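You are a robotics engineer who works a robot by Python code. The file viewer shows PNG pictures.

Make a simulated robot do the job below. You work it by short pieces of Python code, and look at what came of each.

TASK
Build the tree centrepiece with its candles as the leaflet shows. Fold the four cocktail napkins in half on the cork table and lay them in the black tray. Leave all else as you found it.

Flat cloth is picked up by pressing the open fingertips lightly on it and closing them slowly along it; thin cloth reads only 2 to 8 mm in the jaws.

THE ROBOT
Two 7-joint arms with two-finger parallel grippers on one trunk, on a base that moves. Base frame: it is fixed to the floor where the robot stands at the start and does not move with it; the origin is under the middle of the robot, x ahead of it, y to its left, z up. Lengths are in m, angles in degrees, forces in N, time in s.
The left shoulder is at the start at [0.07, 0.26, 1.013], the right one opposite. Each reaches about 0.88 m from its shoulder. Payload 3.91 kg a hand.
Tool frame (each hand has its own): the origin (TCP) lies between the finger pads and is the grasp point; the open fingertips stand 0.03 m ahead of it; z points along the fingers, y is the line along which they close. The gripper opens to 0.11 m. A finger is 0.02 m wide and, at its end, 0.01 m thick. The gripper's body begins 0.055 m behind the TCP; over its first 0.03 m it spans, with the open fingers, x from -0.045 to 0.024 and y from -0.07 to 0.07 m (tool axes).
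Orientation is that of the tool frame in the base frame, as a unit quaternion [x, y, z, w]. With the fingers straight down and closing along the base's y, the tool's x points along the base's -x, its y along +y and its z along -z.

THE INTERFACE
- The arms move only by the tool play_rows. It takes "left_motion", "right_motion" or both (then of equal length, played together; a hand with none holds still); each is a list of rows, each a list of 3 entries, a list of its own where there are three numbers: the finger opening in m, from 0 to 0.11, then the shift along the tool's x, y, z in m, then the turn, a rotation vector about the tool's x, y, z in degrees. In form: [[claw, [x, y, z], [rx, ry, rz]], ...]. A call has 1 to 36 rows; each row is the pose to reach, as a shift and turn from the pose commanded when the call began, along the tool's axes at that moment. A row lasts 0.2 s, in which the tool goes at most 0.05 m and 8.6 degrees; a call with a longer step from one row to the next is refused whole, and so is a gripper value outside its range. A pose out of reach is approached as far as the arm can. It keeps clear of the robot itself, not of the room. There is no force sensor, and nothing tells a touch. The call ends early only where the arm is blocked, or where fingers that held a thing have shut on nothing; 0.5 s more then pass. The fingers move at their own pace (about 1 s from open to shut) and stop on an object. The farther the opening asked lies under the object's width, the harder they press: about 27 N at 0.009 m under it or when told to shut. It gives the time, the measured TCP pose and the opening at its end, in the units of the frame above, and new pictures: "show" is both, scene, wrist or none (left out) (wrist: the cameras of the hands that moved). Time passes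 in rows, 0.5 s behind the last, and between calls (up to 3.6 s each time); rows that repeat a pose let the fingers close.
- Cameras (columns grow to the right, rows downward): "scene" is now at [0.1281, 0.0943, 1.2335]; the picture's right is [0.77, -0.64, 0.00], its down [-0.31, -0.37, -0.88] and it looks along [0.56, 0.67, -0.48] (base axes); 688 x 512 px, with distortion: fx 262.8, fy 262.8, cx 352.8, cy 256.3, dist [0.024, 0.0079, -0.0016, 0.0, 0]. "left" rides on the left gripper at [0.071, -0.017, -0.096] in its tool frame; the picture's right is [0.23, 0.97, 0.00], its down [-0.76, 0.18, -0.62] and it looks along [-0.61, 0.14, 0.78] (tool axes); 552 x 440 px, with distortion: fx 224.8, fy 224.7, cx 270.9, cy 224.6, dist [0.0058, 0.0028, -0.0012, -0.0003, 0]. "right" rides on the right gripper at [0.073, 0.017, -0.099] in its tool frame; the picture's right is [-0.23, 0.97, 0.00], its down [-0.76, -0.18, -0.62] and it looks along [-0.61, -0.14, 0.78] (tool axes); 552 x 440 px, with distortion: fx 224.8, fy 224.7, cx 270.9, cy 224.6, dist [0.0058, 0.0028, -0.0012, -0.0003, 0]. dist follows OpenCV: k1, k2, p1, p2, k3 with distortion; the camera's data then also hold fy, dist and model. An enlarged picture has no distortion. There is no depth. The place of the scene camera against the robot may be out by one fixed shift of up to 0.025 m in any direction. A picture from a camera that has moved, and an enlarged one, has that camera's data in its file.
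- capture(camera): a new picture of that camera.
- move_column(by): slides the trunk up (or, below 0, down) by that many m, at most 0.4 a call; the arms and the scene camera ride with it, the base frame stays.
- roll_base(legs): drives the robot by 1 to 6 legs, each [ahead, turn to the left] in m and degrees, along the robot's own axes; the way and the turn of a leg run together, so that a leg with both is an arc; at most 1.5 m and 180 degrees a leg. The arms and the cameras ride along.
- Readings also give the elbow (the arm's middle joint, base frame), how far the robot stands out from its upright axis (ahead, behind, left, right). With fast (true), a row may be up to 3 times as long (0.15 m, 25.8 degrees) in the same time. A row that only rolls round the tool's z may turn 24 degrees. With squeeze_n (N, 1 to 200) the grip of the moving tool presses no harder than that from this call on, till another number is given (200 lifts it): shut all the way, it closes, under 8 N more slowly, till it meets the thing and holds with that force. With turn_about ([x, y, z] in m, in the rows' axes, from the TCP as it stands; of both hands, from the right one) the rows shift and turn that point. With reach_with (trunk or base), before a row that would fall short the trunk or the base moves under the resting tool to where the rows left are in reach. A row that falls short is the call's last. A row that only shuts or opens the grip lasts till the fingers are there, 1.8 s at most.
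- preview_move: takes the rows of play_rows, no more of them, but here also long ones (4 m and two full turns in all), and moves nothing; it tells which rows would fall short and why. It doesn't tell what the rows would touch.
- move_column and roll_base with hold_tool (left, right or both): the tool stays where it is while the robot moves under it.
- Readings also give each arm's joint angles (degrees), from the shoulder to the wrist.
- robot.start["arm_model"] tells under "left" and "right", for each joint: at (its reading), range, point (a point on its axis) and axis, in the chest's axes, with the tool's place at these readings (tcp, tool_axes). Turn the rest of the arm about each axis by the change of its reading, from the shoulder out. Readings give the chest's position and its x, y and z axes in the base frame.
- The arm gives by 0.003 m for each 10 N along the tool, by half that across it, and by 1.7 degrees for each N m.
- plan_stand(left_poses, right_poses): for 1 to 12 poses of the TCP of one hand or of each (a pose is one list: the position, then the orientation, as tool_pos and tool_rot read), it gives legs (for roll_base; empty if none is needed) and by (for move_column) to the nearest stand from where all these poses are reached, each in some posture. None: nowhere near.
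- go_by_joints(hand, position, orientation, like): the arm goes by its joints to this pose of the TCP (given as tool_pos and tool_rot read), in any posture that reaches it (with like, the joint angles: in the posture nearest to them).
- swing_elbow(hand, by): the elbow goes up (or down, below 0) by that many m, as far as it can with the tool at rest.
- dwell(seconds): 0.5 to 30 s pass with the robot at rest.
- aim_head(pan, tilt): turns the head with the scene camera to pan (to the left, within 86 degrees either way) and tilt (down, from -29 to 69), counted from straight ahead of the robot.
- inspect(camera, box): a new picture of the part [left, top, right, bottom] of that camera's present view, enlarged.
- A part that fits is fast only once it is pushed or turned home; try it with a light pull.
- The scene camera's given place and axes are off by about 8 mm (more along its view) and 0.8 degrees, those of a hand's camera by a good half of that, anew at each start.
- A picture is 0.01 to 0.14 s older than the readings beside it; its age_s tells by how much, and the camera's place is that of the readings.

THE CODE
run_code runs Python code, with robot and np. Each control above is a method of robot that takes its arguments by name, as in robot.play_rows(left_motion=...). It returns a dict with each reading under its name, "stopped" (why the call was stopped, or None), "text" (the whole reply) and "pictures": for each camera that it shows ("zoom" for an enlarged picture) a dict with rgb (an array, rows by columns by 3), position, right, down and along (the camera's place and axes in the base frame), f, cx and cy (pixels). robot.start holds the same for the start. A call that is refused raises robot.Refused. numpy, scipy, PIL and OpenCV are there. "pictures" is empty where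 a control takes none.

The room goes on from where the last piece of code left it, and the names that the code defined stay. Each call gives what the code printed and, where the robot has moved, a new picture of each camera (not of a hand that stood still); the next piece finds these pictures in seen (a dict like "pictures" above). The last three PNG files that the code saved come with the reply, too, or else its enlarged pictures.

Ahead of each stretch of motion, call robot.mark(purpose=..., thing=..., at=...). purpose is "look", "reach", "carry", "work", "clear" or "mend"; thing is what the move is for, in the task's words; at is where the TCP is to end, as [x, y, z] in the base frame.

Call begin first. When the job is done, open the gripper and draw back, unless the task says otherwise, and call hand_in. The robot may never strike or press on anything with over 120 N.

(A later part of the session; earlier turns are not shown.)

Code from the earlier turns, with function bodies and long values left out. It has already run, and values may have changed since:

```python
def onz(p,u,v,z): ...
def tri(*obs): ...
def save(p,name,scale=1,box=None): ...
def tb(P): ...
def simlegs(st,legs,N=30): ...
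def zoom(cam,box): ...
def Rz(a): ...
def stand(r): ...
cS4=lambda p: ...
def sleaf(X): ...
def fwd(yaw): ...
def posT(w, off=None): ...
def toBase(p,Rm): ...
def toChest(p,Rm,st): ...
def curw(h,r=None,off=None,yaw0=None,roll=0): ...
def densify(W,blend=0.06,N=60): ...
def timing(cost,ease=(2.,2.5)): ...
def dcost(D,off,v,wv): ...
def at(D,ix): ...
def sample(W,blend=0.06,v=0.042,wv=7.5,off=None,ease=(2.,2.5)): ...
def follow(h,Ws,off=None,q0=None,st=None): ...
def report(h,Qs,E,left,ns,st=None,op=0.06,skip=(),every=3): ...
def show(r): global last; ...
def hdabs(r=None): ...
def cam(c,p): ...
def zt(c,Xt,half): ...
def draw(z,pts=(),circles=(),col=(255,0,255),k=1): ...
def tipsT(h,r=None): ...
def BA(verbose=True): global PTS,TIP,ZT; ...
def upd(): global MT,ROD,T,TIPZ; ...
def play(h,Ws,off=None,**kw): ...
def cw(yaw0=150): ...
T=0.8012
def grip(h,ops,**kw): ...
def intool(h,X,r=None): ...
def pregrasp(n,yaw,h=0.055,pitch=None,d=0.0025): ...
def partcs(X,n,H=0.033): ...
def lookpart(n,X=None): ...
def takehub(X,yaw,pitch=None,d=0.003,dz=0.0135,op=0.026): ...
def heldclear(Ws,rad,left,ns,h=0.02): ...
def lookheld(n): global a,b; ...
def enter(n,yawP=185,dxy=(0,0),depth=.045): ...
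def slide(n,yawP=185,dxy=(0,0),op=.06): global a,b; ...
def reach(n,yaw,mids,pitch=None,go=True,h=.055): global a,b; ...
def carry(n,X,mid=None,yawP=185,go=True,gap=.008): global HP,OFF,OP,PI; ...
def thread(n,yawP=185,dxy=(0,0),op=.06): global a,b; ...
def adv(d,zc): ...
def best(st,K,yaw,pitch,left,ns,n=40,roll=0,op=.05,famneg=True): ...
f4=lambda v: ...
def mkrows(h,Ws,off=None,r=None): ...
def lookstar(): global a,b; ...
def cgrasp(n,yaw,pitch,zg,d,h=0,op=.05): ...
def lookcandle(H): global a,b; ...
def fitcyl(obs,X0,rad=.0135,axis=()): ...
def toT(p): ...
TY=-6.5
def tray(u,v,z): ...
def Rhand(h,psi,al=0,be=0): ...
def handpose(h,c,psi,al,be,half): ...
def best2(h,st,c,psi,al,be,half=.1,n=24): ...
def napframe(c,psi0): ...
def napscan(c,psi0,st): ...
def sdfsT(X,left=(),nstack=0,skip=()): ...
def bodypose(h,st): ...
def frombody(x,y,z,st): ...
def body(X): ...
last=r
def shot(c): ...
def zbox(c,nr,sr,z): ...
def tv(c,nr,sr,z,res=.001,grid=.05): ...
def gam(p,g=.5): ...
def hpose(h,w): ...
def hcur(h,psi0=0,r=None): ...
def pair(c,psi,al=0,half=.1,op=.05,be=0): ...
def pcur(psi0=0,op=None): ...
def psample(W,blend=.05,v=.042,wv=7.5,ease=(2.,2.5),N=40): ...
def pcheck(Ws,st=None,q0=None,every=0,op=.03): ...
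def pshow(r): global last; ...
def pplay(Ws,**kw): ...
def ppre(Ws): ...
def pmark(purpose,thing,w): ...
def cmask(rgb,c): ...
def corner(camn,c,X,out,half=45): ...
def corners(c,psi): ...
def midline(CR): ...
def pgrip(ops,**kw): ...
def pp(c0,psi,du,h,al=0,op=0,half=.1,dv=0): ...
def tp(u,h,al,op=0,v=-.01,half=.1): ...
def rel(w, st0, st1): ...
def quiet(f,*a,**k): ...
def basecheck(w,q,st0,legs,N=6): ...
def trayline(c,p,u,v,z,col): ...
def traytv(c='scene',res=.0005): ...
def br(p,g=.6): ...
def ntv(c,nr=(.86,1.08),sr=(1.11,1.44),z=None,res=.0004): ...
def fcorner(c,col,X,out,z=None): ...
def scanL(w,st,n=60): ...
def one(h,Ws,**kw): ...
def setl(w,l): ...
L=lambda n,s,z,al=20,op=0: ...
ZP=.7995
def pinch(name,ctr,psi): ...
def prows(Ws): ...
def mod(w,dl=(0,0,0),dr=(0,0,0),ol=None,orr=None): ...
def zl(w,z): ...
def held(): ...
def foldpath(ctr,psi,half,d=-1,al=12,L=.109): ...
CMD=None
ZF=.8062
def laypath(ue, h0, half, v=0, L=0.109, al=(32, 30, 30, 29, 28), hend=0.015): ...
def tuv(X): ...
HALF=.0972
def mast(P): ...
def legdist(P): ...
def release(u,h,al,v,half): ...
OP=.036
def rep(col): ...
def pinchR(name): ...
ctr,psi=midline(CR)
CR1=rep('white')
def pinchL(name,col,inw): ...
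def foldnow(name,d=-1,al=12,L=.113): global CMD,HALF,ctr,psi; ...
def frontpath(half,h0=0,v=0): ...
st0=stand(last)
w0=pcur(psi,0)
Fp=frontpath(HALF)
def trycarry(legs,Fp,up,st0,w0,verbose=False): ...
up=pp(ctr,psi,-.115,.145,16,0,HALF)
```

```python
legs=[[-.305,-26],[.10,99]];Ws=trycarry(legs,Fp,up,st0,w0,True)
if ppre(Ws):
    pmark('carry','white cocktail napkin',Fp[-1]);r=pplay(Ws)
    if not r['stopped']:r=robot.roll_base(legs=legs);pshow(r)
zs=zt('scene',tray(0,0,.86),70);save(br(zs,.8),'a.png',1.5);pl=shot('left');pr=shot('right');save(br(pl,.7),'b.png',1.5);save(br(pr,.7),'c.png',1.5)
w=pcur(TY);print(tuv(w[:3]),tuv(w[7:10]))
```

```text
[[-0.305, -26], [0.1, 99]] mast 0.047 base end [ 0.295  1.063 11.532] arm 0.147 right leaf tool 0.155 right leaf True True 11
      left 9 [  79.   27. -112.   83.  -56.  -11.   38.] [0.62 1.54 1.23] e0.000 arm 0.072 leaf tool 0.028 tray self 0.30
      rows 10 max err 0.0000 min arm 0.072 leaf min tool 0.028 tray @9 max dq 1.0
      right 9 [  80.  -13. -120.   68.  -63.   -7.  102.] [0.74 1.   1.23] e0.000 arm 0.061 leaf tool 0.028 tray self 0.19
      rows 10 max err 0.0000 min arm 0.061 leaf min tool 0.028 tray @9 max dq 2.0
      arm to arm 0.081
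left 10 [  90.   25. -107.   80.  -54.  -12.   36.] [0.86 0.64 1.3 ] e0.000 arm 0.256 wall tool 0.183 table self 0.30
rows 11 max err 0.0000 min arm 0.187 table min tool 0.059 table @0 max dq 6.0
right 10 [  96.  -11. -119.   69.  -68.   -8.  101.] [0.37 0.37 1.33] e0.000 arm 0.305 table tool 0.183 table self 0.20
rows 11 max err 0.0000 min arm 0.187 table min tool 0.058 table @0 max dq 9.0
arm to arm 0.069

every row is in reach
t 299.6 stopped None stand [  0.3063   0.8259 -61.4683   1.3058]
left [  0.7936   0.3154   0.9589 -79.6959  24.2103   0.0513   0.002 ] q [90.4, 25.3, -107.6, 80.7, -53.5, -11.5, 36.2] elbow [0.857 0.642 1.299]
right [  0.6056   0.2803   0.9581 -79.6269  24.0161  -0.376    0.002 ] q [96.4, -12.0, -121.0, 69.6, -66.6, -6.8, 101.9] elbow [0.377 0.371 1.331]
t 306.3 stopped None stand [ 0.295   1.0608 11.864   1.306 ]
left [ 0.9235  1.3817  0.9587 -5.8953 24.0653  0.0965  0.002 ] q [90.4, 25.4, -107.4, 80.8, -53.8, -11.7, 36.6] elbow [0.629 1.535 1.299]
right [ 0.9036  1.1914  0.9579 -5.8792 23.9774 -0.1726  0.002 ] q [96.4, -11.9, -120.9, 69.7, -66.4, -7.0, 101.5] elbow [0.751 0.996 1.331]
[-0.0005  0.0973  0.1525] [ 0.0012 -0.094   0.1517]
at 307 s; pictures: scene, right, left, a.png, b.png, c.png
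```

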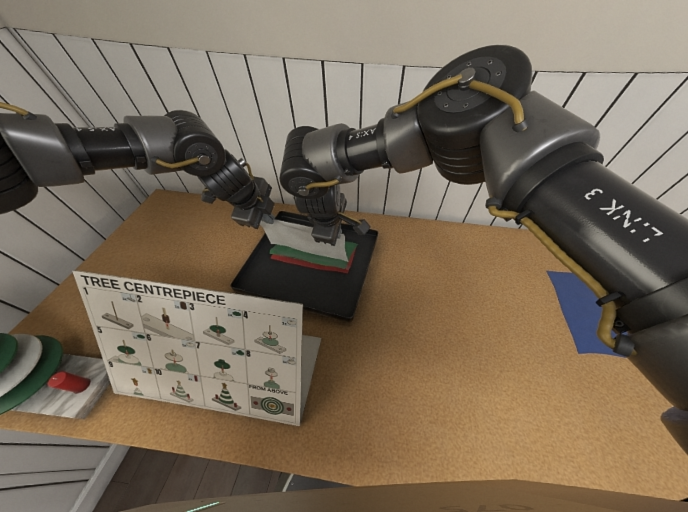

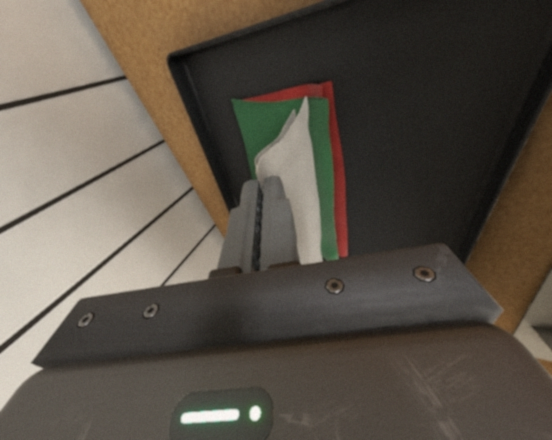

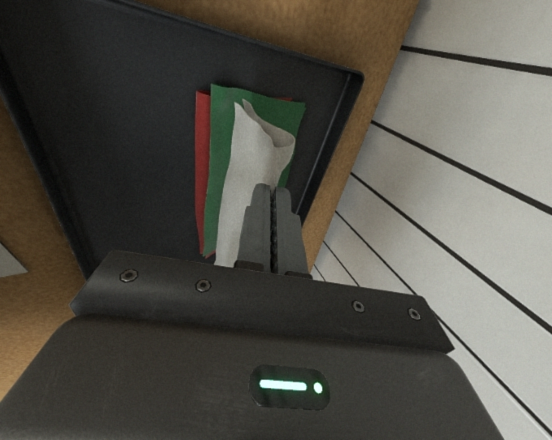

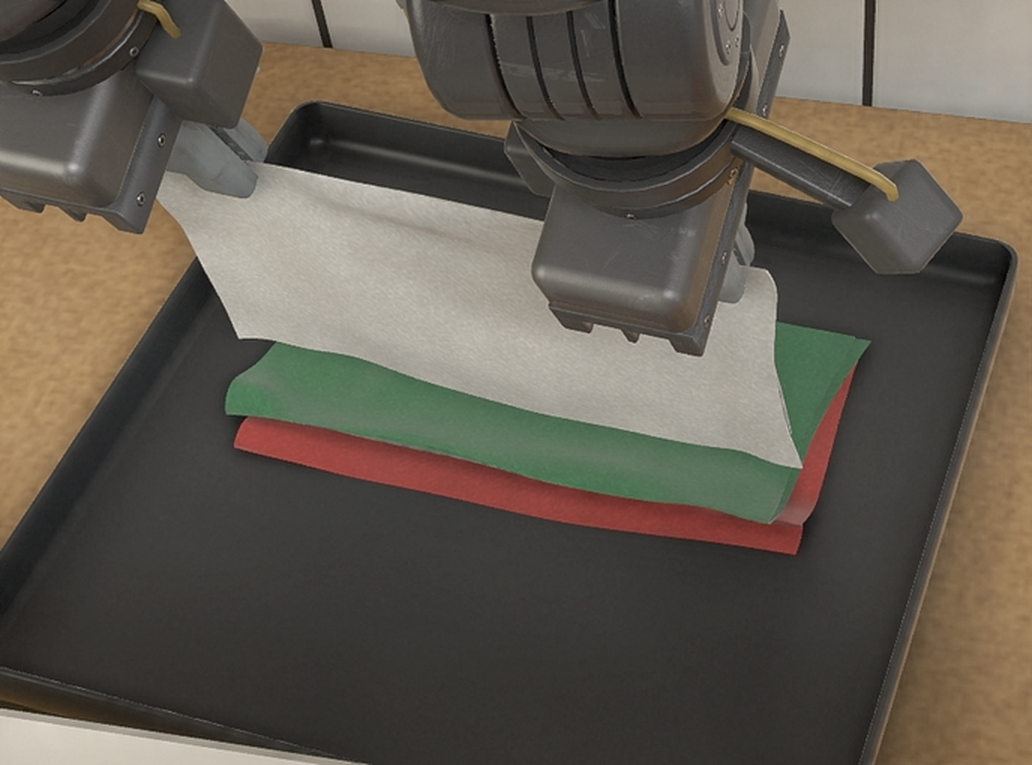

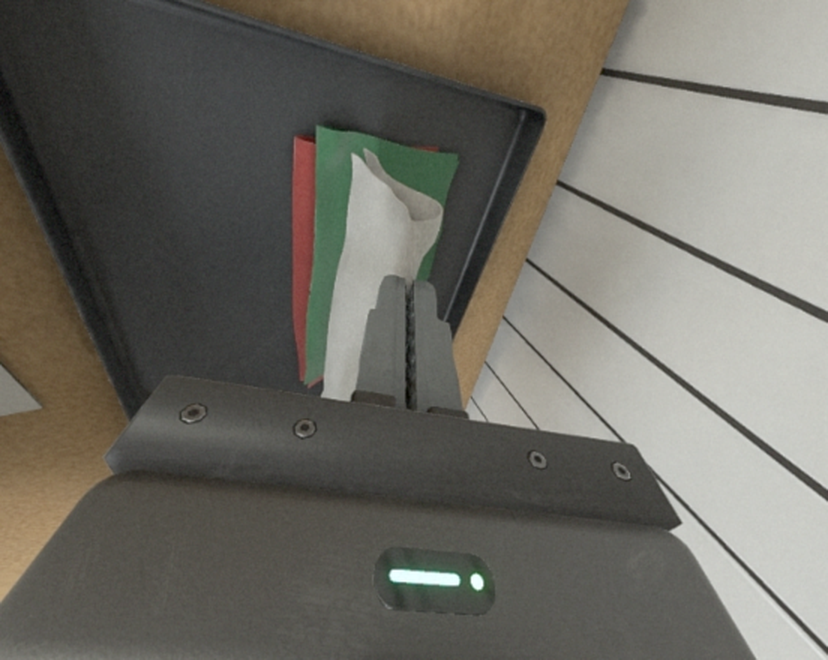

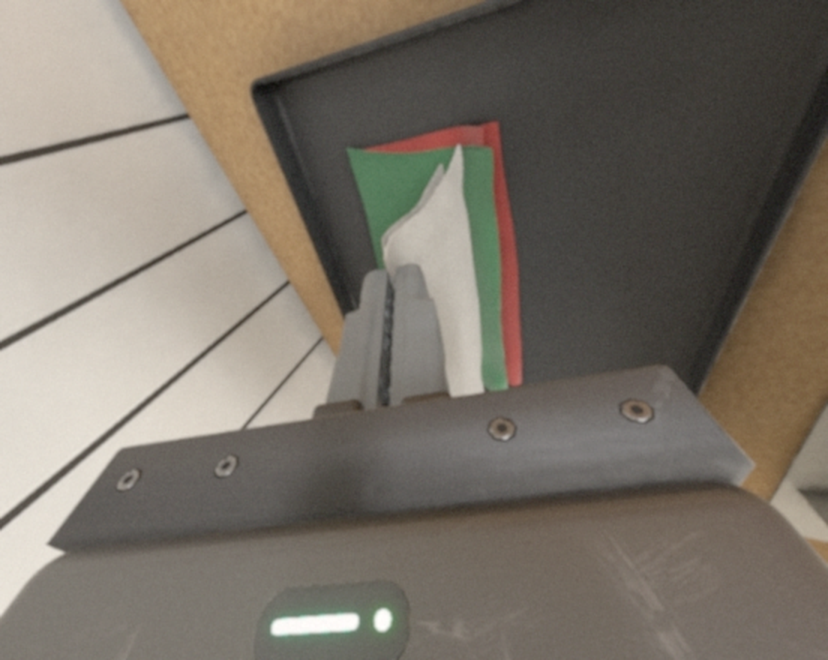

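```python
for a,(p,b) in(((239,338),(pl,(352,153))),((801,467),(pr,(459,145))),((226,413),(pl,(317,126))),((770,523),(pr,(492,148))),((235,448),(pl,(294,135))),((797,553),(pr,(499,122)))):
    X,e=tri((zs,a[0]/1.5,a[1]/1.5),(p,b[0]/1.5,b[1]/1.5));print(tuv(tb(X)).round(4),np.round(e,4))
ims=[]
for c in('left','right'):
    p=shot(c);p=dict(p);p['rgb']=np.ascontiguousarray(br(p,.55));trayline(c,p,.164,.1785,.827,(255,0,0));ims.append(p['rgb'])
save(np.hstack(ims),'a.png',1.3)
```

```text
[0.0023 0.1278 0.0386] [0.0003 0.0003]
[ 0.0048 -0.1219  0.0349] [0. 0.]
[-0.0137  0.1337  0.0055] [0.0014 0.0014]
[-0.0095 -0.1125  0.0109] [0. 0.]
[-0.0269  0.1246 -0.0003] [0.001 0.001]
[-0.0115 -0.1244 -0.0034] [0.0003 0.0003]
at 307 s; pictures: a.png
```

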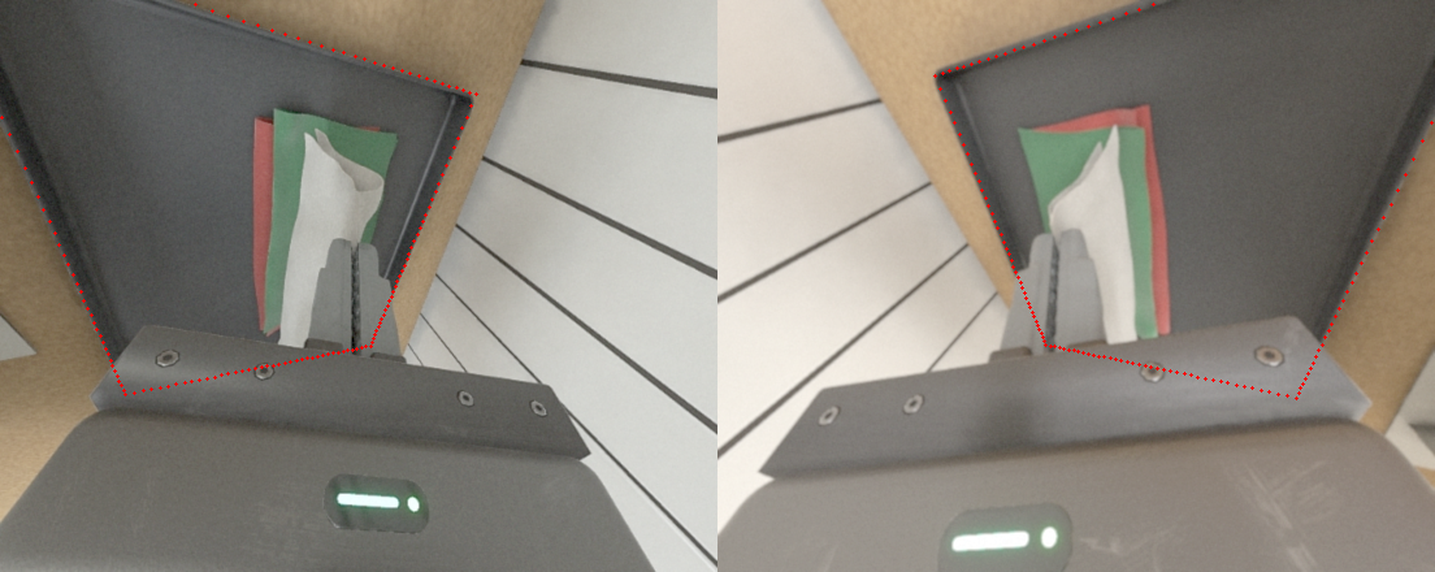

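```python
def frontpath(half,h0=0,v=0):return [tp(u,h+h0,a,0,v,half) for u,h,a in((-.012,.150,23),(-.028,.118,21),(-.070,.080,16),(-.104,.045,11),(-.129,.015,7))]
Fp=frontpath(HALF);Ws=psample([pcur(TY,0)]+Fp[1:],.02,v=.022);rr=pcheck(Ws)
if rr['ok'] and ppre(Ws):r=pplay(Ws)
save(br(zoom('left',[200,80,460,288]),.8),'b.png',1.5);save(br(zoom('right',[80,80,340,288]),.8),'c.png',1.5)
```

```text
left 9 [  79.   27. -113.   84.  -56.  -11.   38.] [0.61 1.54 1.23] e0.000 arm 0.070 leaf tool 0.029 tray self 0.30
rows 10 max err 0.0000 min arm 0.070 leaf min tool 0.029 tray @9 max dq 1.0
right 9 [  81.  -14. -121.   70.  -61.   -5.  105.] [0.74 1.01 1.23] e0.000 arm 0.055 leaf tool 0.029 tray self 0.18
rows 10 max err 0.0000 min arm 0.055 leaf min tool 0.029 tray @9 max dq 2.0
arm to arm 0.081
every row is in reach
t 309.4 stopped None stand [ 0.2951  1.0599 11.864   1.3055]
left [ 0.7962  1.3938  0.8214 -6.4418  7.0367 -0.1924  0.002 ] q [79.4, 26.8, -112.7, 84.2, -56.3, -11.3, 38.5] elbow [0.615 1.541 1.229]
right [ 0.7739  1.2043  0.8209 -6.5883  7.0913 -0.0495  0.002 ] q [79.1, -12.9, -117.6, 68.7, -64.5, -8.1, 102.5] elbow [0.739 1.002 1.223]
at 309 s; pictures: scene, right, left, b.png, c.png
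```

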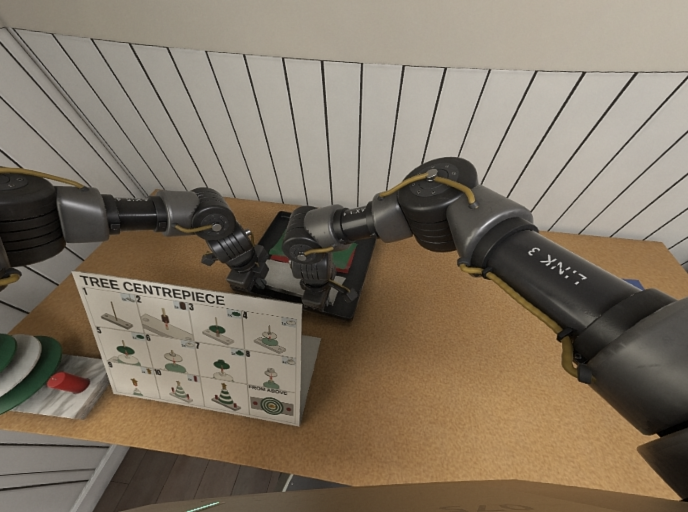

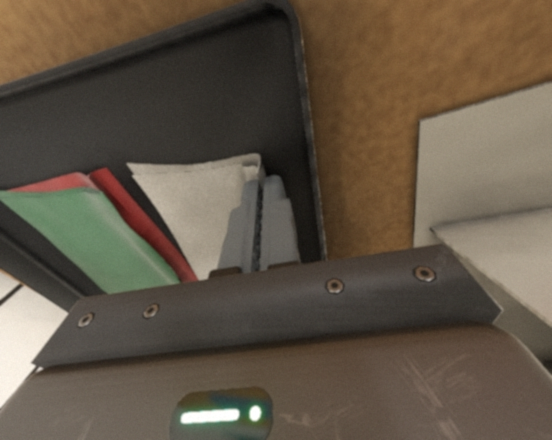

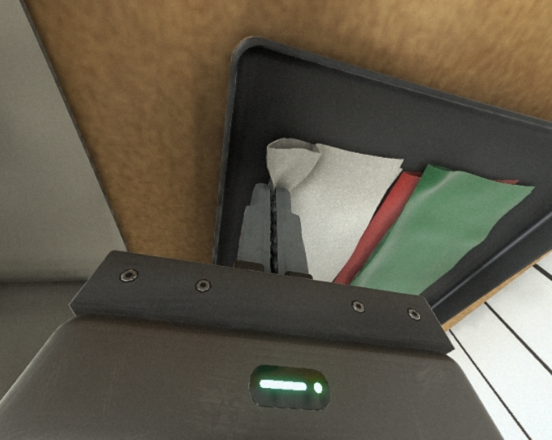

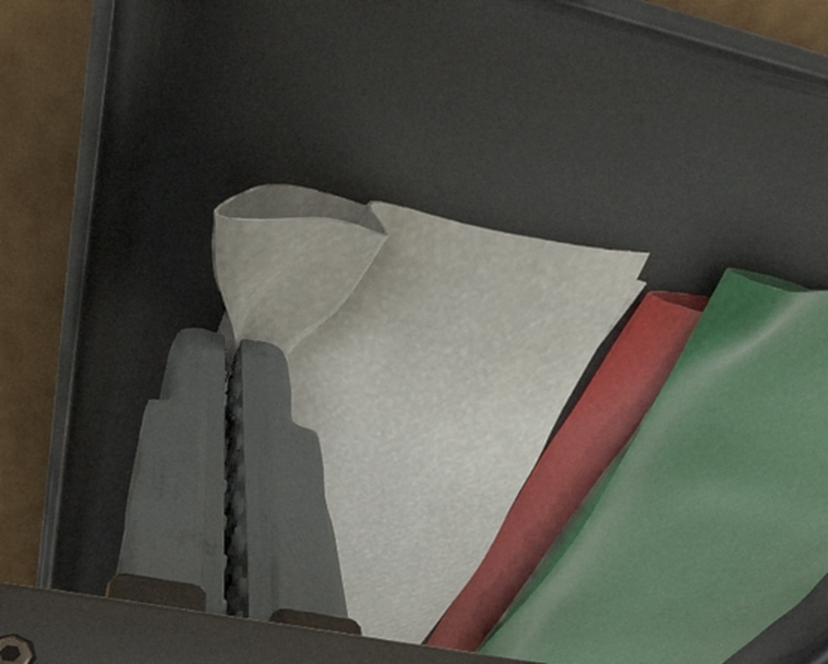

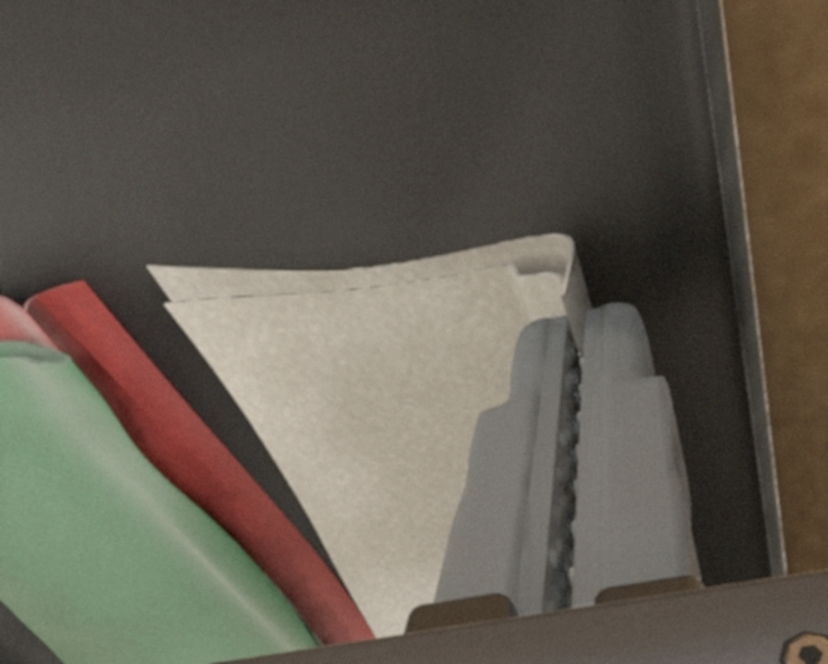

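```python
st0=stand(last);w0=pcur(TY,0)
Rl=[tp(-.133,.019,7,0,0,HALF),tp(-.138,.024,7,0,0,HALF),tp(-.139,.025,7,.018,0,HALF),tp(-.139,.028,7,.02,0,HALF)]
def tryreach(col,psi0,legs,Rl,st0,v=False):
    c_,p_=napframe(col,psi0);P=simlegs(st0[:3],legs);st1=np.r_[P[-1],st0[3]];hov=pp(c_,p_,0,.07,op=OP);wr=rel(hov,st1,st0)
    Ws=Rl+psample([Rl[-1],tp(-.128,.08,5,.03,0,HALF),wr],.03,v=.035);r,t=quiet(pcheck,Ws);_,t2=quiet(basecheck,wr,r,st0,legs,12)
    r1,t1=quiet(pcheck,psample([hov,pp(c_,p_,0,0)],v=.02),st1,r);r2,t3=quiet(pcheck,psample([pp(c_,p_,0,0)]+foldpath(c_,p_,.096),.02),st1,r1)
    print(psi0,legs,'mast %.3f legs %.2f'%(mast(P),legdist(P)),t2.strip(),r['ok'],r1['ok'],r2['ok'],len(Ws))
    for l in t1.split('\n')[0:3:2]+t3.split('\n')[:5]:print('     ',l)
    if v:print(t)
    return Ws
for p0,legs in((0,[[-.10,-99],[.40,2],[.16,65]]),(0,[[-.10,-99],[.45,2],[.14,70]]),(0,[[-.10,-99],[.36,2],[.17,55]]),(-90,[[-.10,-99],[.27,2],[.18,42]]),(-90,[[-.10,-99],[.33,2],[.2,45]])):tryreach('blue',p0,legs,Rl,st0)
```

```text
0 [[-0.1, -99], [0.4, 2], [0.16, 65]] mast 0.062 legs 0.41 base end [  0.344   0.594 -20.136] arm 0.085 left leaf tool 0.064 left leaf True True True 13
      left 5 [  74.   14. -107.   78.  -67.  -11.   86.] [0.86 0.75 1.19] e0.000 arm 0.167 table tool 0.039 table self 0.26
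      right 5 [  80.   -8. -131.   49.  -52.   17.   45.] [0.69 0.27 1.22] e0.000 arm 0.167 table tool 0.039 table self 0.21
      left 9 [  71.    3. -112.  107.  -82.  -35.  131.] [0.83 0.68 1.17] e0.000 arm 0.173 table tool 0.044 table self 0.15
      rows 10 max err 0.0000 min arm 0.173 table min tool 0.044 table @9 max dq 8.0
      right 9 [  83.   13. -127.  106.  -49.  -28.   66.] [0.65 0.14 1.24] e0.000 arm 0.173 table tool 0.044 table self 0.23
      rows 10 max err 0.0000 min arm 0.173 table min tool 0.044 table @9 max dq 13.0
      arm to arm 0.058
0 [[-0.1, -99], [0.45, 2], [0.14, 70]] mast 0.059 legs 0.38 base end [  0.34    0.564 -15.136] arm 0.093 left leaf tool 0.076 left leaf True True True 12
      left 5 [  74.   11. -108.   75.  -66.  -10.   81.] [0.83 0.75 1.19] e0.000 arm 0.167 table tool 0.039 table self 0.26
      right 5 [  81.   -3. -128.   57.  -53.   12.   50.] [0.71 0.24 1.23] e0.000 arm 0.167 table tool 0.039 table self 0.22
      left 9 [  71.    3. -113.  108.  -81.  -35.  125.] [0.81 0.69 1.17] e0.000 arm 0.173 table tool 0.044 table self 0.15
      rows 10 max err 0.0000 min arm 0.173 table min tool 0.044 table @9 max dq 8.0
      right 9 [  82.   14. -126.  109.  -52.  -31.   74.] [0.68 0.14 1.24] e0.000 arm 0.173 table tool 0.044 table self 0.22
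      rows 10 max err 0.0000 min arm 0.173 table min tool 0.044 table @9 max dq 12.0
      arm to arm 0.057
0 [[-0.1, -99], [0.36, 2], [0.17, 55]] mast 0.065 legs 0.43 base end [  0.337   0.616 -30.136] arm 0.058 left leaf tool 0.033 left leaf False False False 14
      left 5 [  74.   25. -106.   86.  -66.  -13.   92.] [0.89 0.75 1.2 ] e0.000 arm 0.167 table tool 0.039 table self 0.29
      right 5 [  78.  -21. -145.   34.  -44.   31.   43.] [0.63 0.32 1.21] e0.017 arm 0.170 table tool 0.041 table self 0.16
      left 9 [  72.    9. -114.  112.  -82.  -35.  140.] [0.85 0.65 1.17] e0.000 arm 0.173 table tool 0.044 table self 0.16
      rows 10 max err 0.0000 min arm 0.173 table min tool 0.044 table @9 max dq 9.0
      right 9 [  85.    3. -129.   95.  -44.  -19.   58.] [0.59 0.17 1.25] e0.000 arm 0.173 table tool 0.044 table self 0.24
      rows 10 max err 0.0135 min arm 0.173 table min tool 0.044 table @9 max dq 19.0
      arm to arm 0.044
-90 [[-0.1, -99], [0.27, 2], [0.18, 42]] mast 0.070 legs 0.50 base end [  0.32    0.686 -43.136] arm 0.069 right leaf tool 0.052 right leaf False False False 11
      left 5 [  78.   10. -127.   38.  -54.   22.   -7.] [0.84 0.61 1.21] e0.000 arm 0.159 wall tool 0.039 table self 0.26
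      right 5 [ 52. -21. -50.  34. -71. -61.  73.] [0.51 0.37 1.11] e0.019 arm 0.166 table tool 0.038 table self 0.12
      left 9 [  80.   47. -120.   85.  -41.   -2.   -7.] [0.92 0.83 1.24] e0.000 arm 0.159 wall tool 0.044 table self 0.34
      rows 10 max err 0.0000 min arm 0.159 wall min tool 0.044 table @9 max dq 11.0
      right 9 [ 24. -21. -64.  70.  -7. -93.  28.] [0.42 0.46 1.  ] e0.073 arm 0.119 table tool 0.035 table self 0.03
      rows 10 max err 0.0893 min arm 0.119 table min tool 0.035 table @9 max dq 79.0
      arm to arm 0.064
-90 [[-0.1, -99], [0.33, 2], [0.2, 45]] mast 0.060 legs 0.43 base end [  0.337   0.611 -40.136] arm 0.018 right leaf tool 0.002 right leaf False False False 11
      left 5 [  80.   21. -122.   61.  -54.    8.   -3.] [0.9  0.62 1.23] e0.000 arm 0.159 wall tool 0.039 table self 0.29
      right 5 [ 56. -21. -76.  44. -79. -40. 105.] [0.55 0.31 1.12] e0.018 arm 0.168 table tool 0.039 table self 0.12
      left 9 [  81.   53. -121.   93.  -40.   -5.  -11.] [0.93 0.83 1.25] e0.000 arm 0.155 wall tool 0.044 table self 0.34
      rows 10 max err 0.0000 min arm 0.155 wall min tool 0.044 table @9 max dq 7.0
      right 9 [ 41. -21. -73.  65. -82. -63. 115.] [0.51 0.34 1.05] e0.114 arm 0.160 table tool 0.035 table self 0.08
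      rows 10 max err 0.1140 min arm 0.160 table min tool 0.035 table @9 max dq 15.0
      arm to arm 0.071
at 309 s; pictures: none, as the robot has not moved
```

```python
legs=[[-.10,-99],[.445,2],[.135,70]];cb,pb=napframe('blue',0);st1=np.r_[simlegs(st0[:3],legs)[-1],st0[3]];print(st1)
hov=pp(cb,pb-12,0,.075,op=OP);wr=rel(hov,st1,st0)
Ws=Rl+psample([Rl[-1],tp(-.128,.08,5,.03,0,HALF),wr],.03,v=.035);rr=pcheck(Ws);basecheck(wr,rr,st0,legs,30)
if rr['ok'] and ppre(Ws):
    pmark('clear','white cocktail napkin',Ws[-1]);r=pplay(Ws)
save(br(zt('scene',tray(-.02,0,.81),70),.8),'a.png',1.5);save(br(shot('left'),.8),'b.png',1.5);save(br(shot('right'),.8),'c.png',1.5)
```

```text
[  0.3366   0.5724 -15.136    1.3055]
left 11 [  83.   11. -106.   77.  -72.   -3.   71.] [0.67 1.45 1.25] e0.000 arm 0.110 leaf tool 0.087 tray self 0.26
rows 12 max err 0.0000 min arm 0.065 leaf min tool 0.033 tray @0 max dq 6.0
right 11 [  89.    4. -120.   73.  -60.    7.   67.] [0.79 0.89 1.28] e0.000 arm 0.199 leaf tool 0.088 tray self 0.25
rows 12 max err 0.0000 min arm 0.043 leaf min tool 0.033 tray @0 max dq 8.0
arm to arm 0.075
base end [  0.337   0.572 -15.136] arm 0.110 left leaf tool 0.087 left tray
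every row is in reach
t 312.3 stopped None stand [ 0.2949  1.0603 11.8718  1.3063]
left [ 0.8102  1.281   0.8759 16.5425  0.0025  0.2562  0.034 ] q [82.4, 11.3, -105.7, 77.5, -71.5, -3.6, 71.3] elbow [0.665 1.449 1.248]
right [ 0.8677  1.089   0.8765 16.5425  0.0523 -0.102   0.035 ] q [88.9, 4.3, -120.5, 73.3, -60.3, 7.3, 66.4] elbow [0.787 0.896 1.284]
at 312 s; pictures: scene, right, left, a.png, b.png, c.png
```

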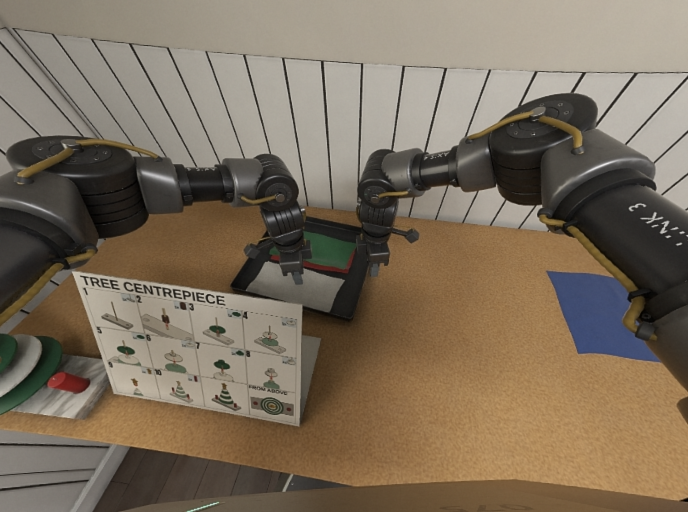

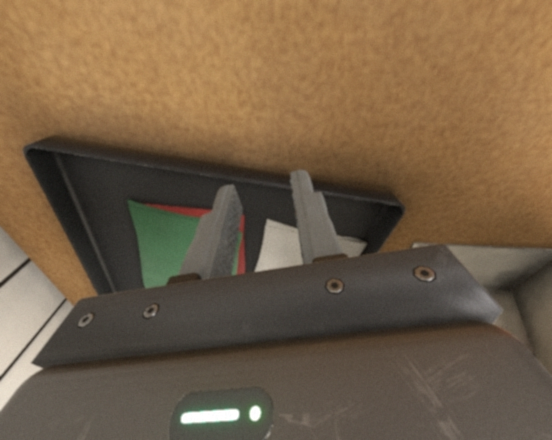

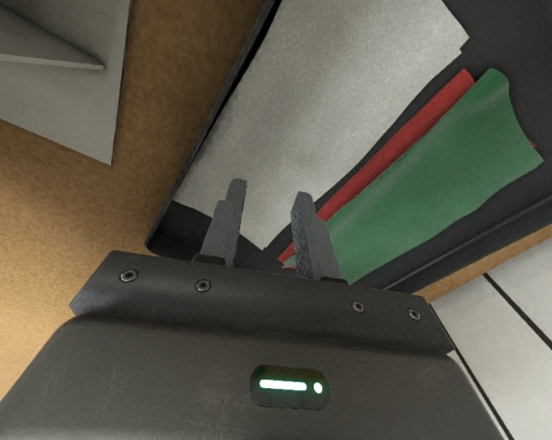

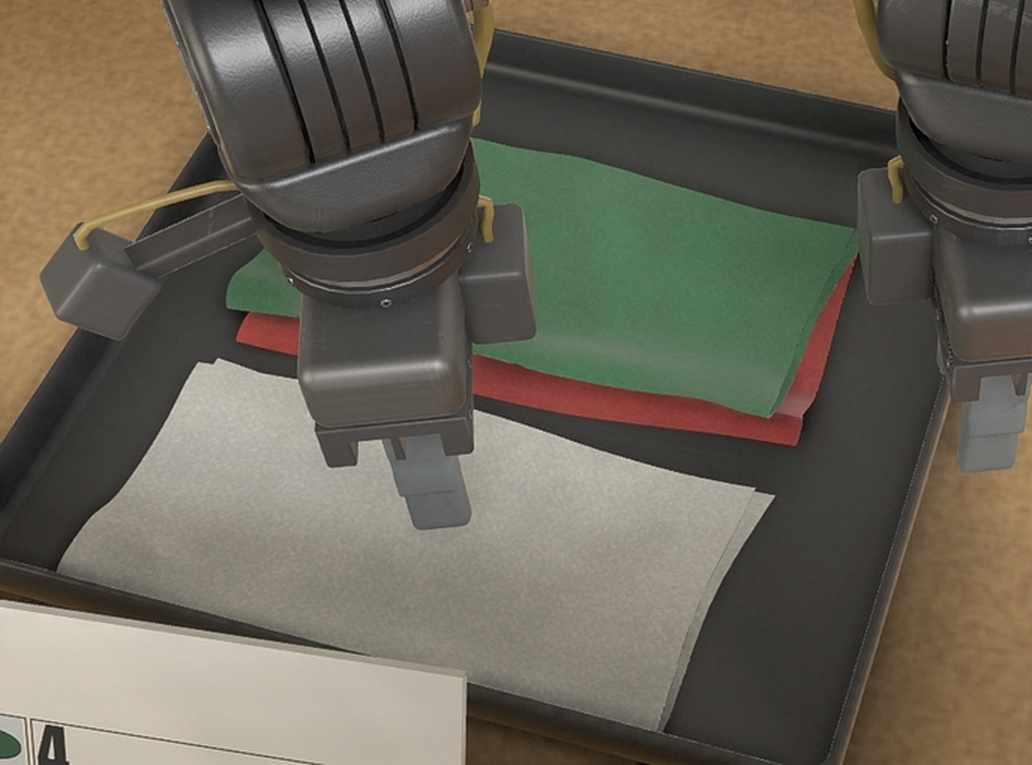

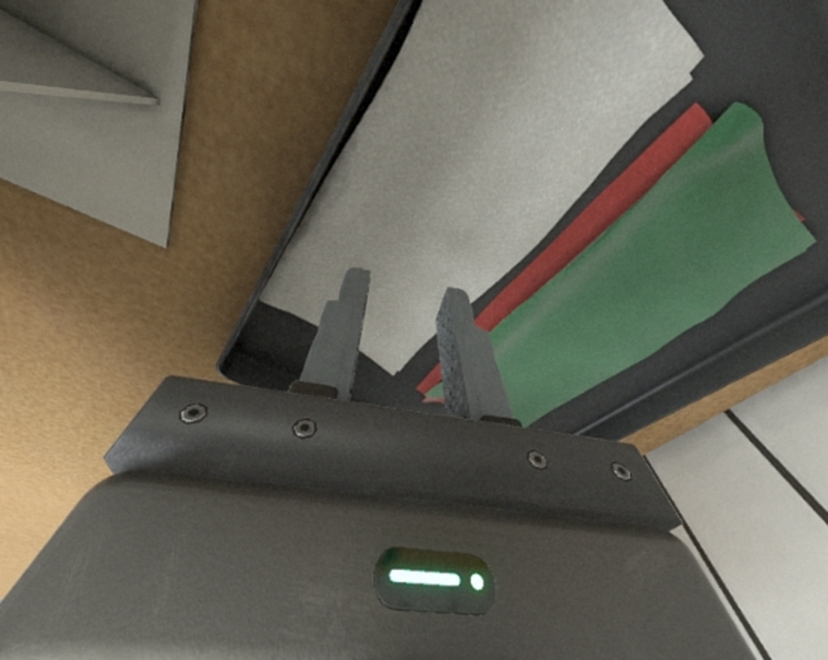

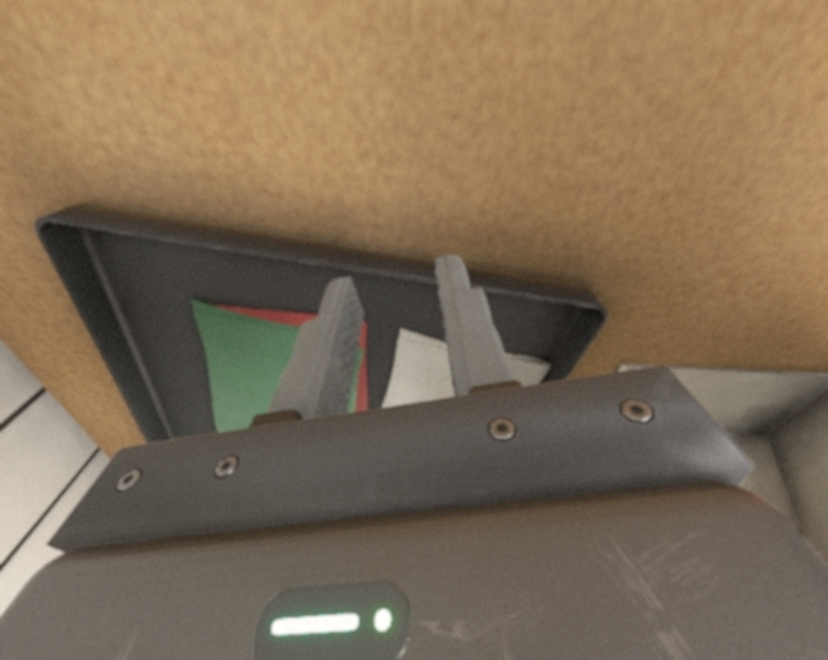

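```python
a=cam('left',zoom('left',[130,110,290,238]));b=cam('right',zoom('right',[310,180,420,268]));save(br(a,.6),'a.png',1.5);save(br(b,.6),'b.png',1.5)
for c in((199,362),(217,358),(755,487),(775,495)):
    zs=zt('scene',tray(-.02,0,.81),70);print(tuv(tb(onz(zs,c[0]/1.5,c[1]/1.5,ZF+.001))).round(3))
```

```text
[-0.044  0.134  0.001]
[-0.04   0.128  0.001]
[-0.039 -0.115  0.001]
[-0.041 -0.124  0.001]
at 312 s; pictures: a.png, b.png
```

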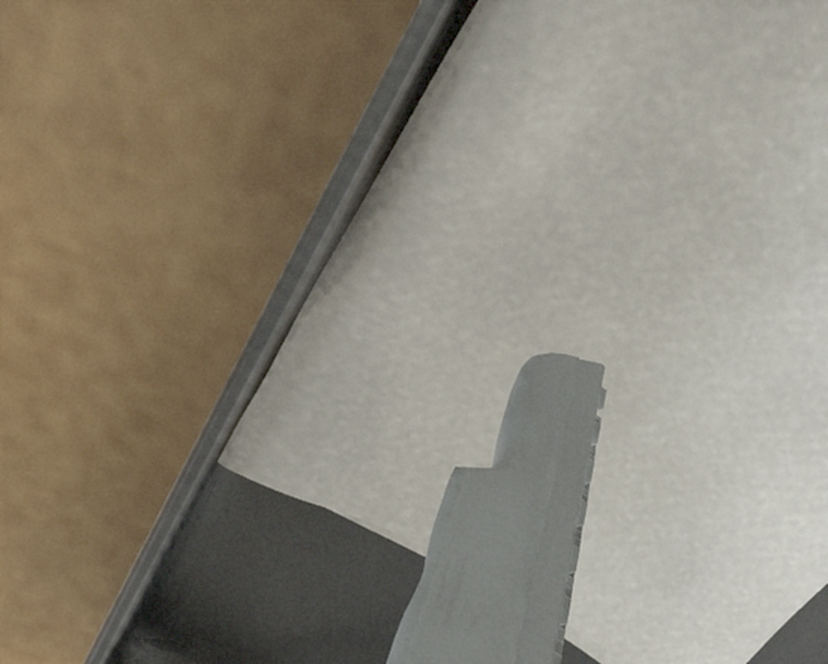

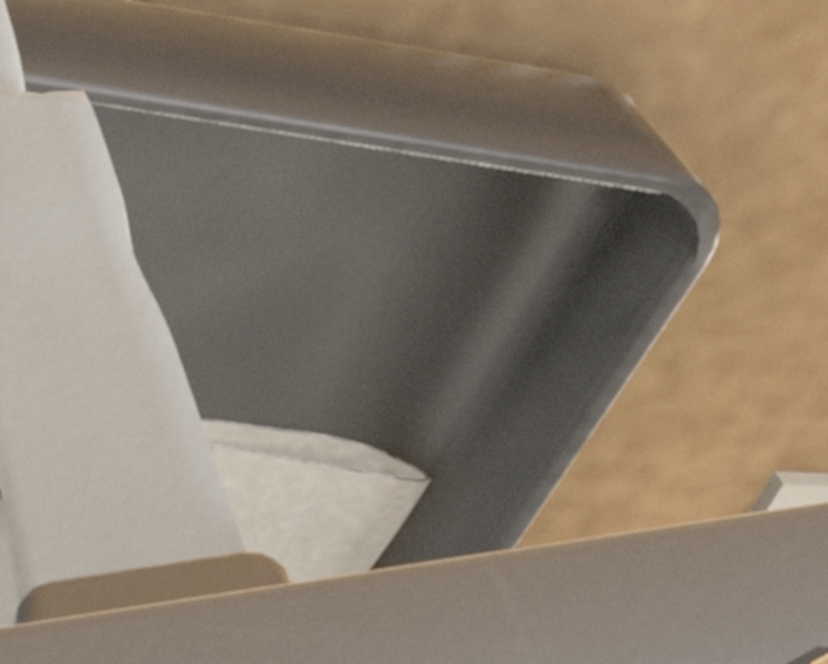

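```python
pmark('reach','blue cocktail napkin',pp(cb,pb,0,0))
r=robot.roll_base(legs=legs);pshow(r)
CR=corners('blue',pb);print(midline(CR));save(shot('left'),'b.png');save(shot('right'),'c.png')
```

```text
t 322.4 stopped None stand [  0.3403   0.5723 -15.1054   1.3063]
left [  0.8996   0.5361   0.8761 -10.4399  -0.0124   0.1616   0.034 ] q [82.3, 11.3, -105.5, 77.5, -71.6, -3.6, 71.2] elbow [0.847 0.752 1.248]
right [  0.8642   0.3381   0.8764 -10.4399  -0.0124  -0.1616   0.035 ] q [88.9, 4.3, -120.4, 73.1, -60.5, 7.2, 66.4] elbow [0.705 0.203 1.283]
left [[0.7496, 0.5589], [1.0006, 0.5639]] len 0.2511 was 0.2516 -> z 0.8018 mid [0.8751 0.5614]
right [[0.7575, 0.3102], [1.0084, 0.3153]] len 0.2509 was 0.2468 -> z 0.8055 mid [0.883  0.3128]
(array([0.879 , 0.4371]), np.float64(1.8131535074609673))
at 322 s; pictures: scene, right, left, a.png, b.png, c.png
```

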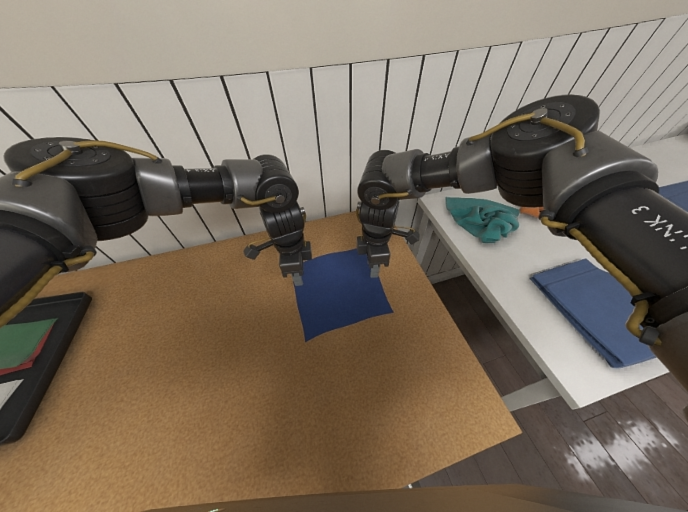

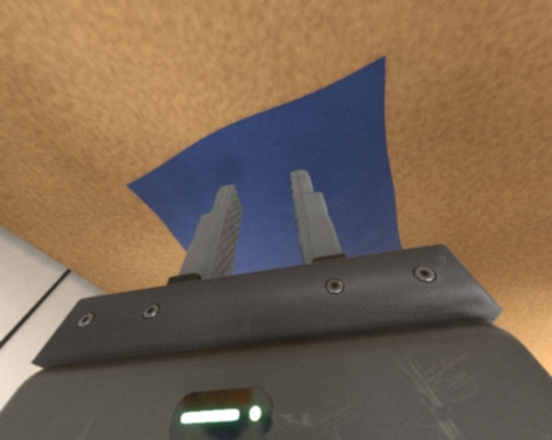

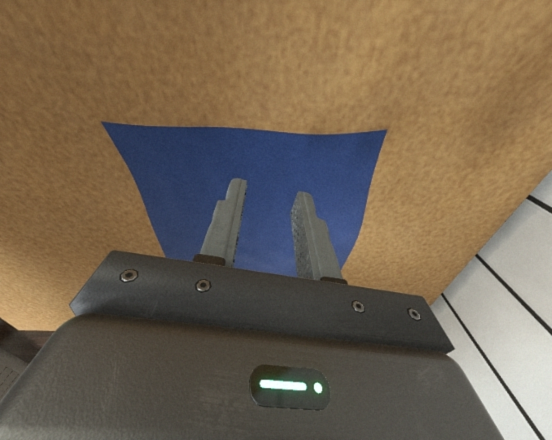

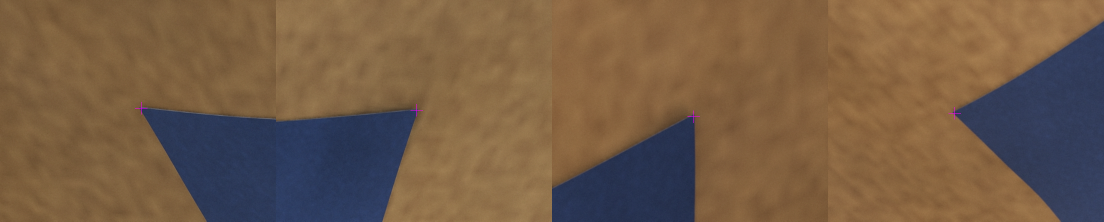

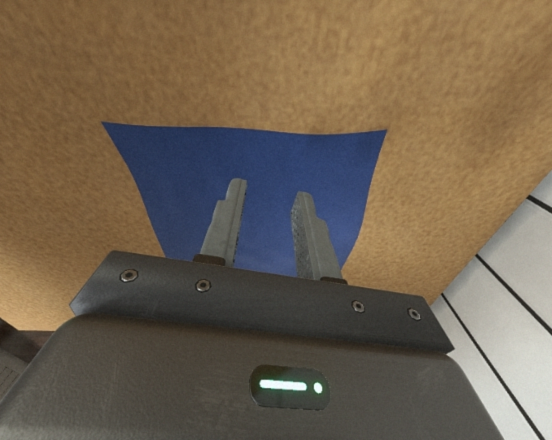

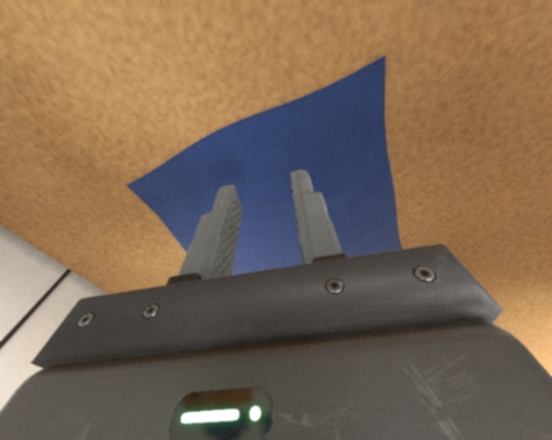

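```python
ctr,psi=midline(CR);w0=pcur(psi,OP)
def pz(z,zl_):return zl(mod(pair([*ctr,z],psi,op=OP),(0,-.009,0)),zl_)
Ws=psample([w0,pz(.83,.842),pz(.805,.822)],.02,v=.025,wv=6)+[pz(.801,.819),pz(ZP,.818)]
rr=pcheck(Ws)
if rr['ok'] and ppre(Ws):
    pmark('reach','blue cocktail napkin',Ws[-1]);r=pplay(Ws)
    if not r['stopped']:
        pmark('work','blue cocktail napkin',Ws[-1]);r=robot.play_rows(right_motion=[[o,[0,0,0],[0,0,0]] for o in(.028,.02,.012,0.)]);pshow(r)
CR1=rep('blue');save(br(zoom('right',[200,120,320,216]),.6),'b.png',1.5);save(br(zt('scene',(*ctr,T),55),.6),'c.png',1.5)
```

```text
left 6 [  75.    9. -106.   74.  -69.   -9.   82.] [0.83 0.74 1.2 ] e0.000 arm 0.184 table tool 0.056 table self 0.25
rows 7 max err 0.0000 min arm 0.184 table min tool 0.056 table @6 max dq 5.0
right 6 [  81.   -2. -128.   56.  -53.   12.   49.] [0.71 0.24 1.23] e0.000 arm 0.165 table tool 0.037 table self 0.22
rows 7 max err 0.0000 min arm 0.165 table min tool 0.037 table @6 max dq 6.0
arm to arm 0.064
every row is in reach
t 324.1 stopped None stand [  0.3399   0.5733 -15.1287   1.3064]
left [ 0.8761  0.5287  0.8182  1.5763 -0.0943  0.0651  0.034 ] q [75.1, 9.3, -105.3, 74.0, -68.9, -9.3, 81.6] elbow [0.834 0.742 1.201]
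right [ 0.8828  0.3372  0.8014  1.5769  0.1953 -0.2829  0.035 ] q [80.6, -1.9, -127.4, 56.0, -53.5, 11.1, 48.1] elbow [0.706 0.243 1.226]
t 326.8 stopped None stand [  0.3398   0.5734 -15.1287   1.3063]
left [ 0.8759  0.5286  0.8184  1.4819 -0.1233  0.2245  0.034 ] q [75.1, 9.4, -105.2, 74.1, -68.9, -9.3, 81.6] elbow [0.834 0.742 1.201]
right [ 0.8822  0.3376  0.8013  1.7358  0.0649 -0.0944  0.002 ] q [80.6, -1.9, -127.3, 55.9, -53.6, 11.3, 47.9] elbow [0.706 0.243 1.226]
left [[0.7494, 0.5529], [1.0007, 0.5547]] len 0.2513 was 0.2516 -> z 0.8020 mid [0.875  0.5538]
right [[0.7725, 0.3049], [0.9885, 0.3086]] len 0.2161 was 0.2468 -> z 0.7840 mid [0.8805 0.3068]
left now [-0.1257  0.1255] [0.0283 0.0222]
right now [-0.1106  0.1054] [-0.0293 -0.0324]
at 327 s; pictures: scene, right, left, a.png, b.png, c.png
```

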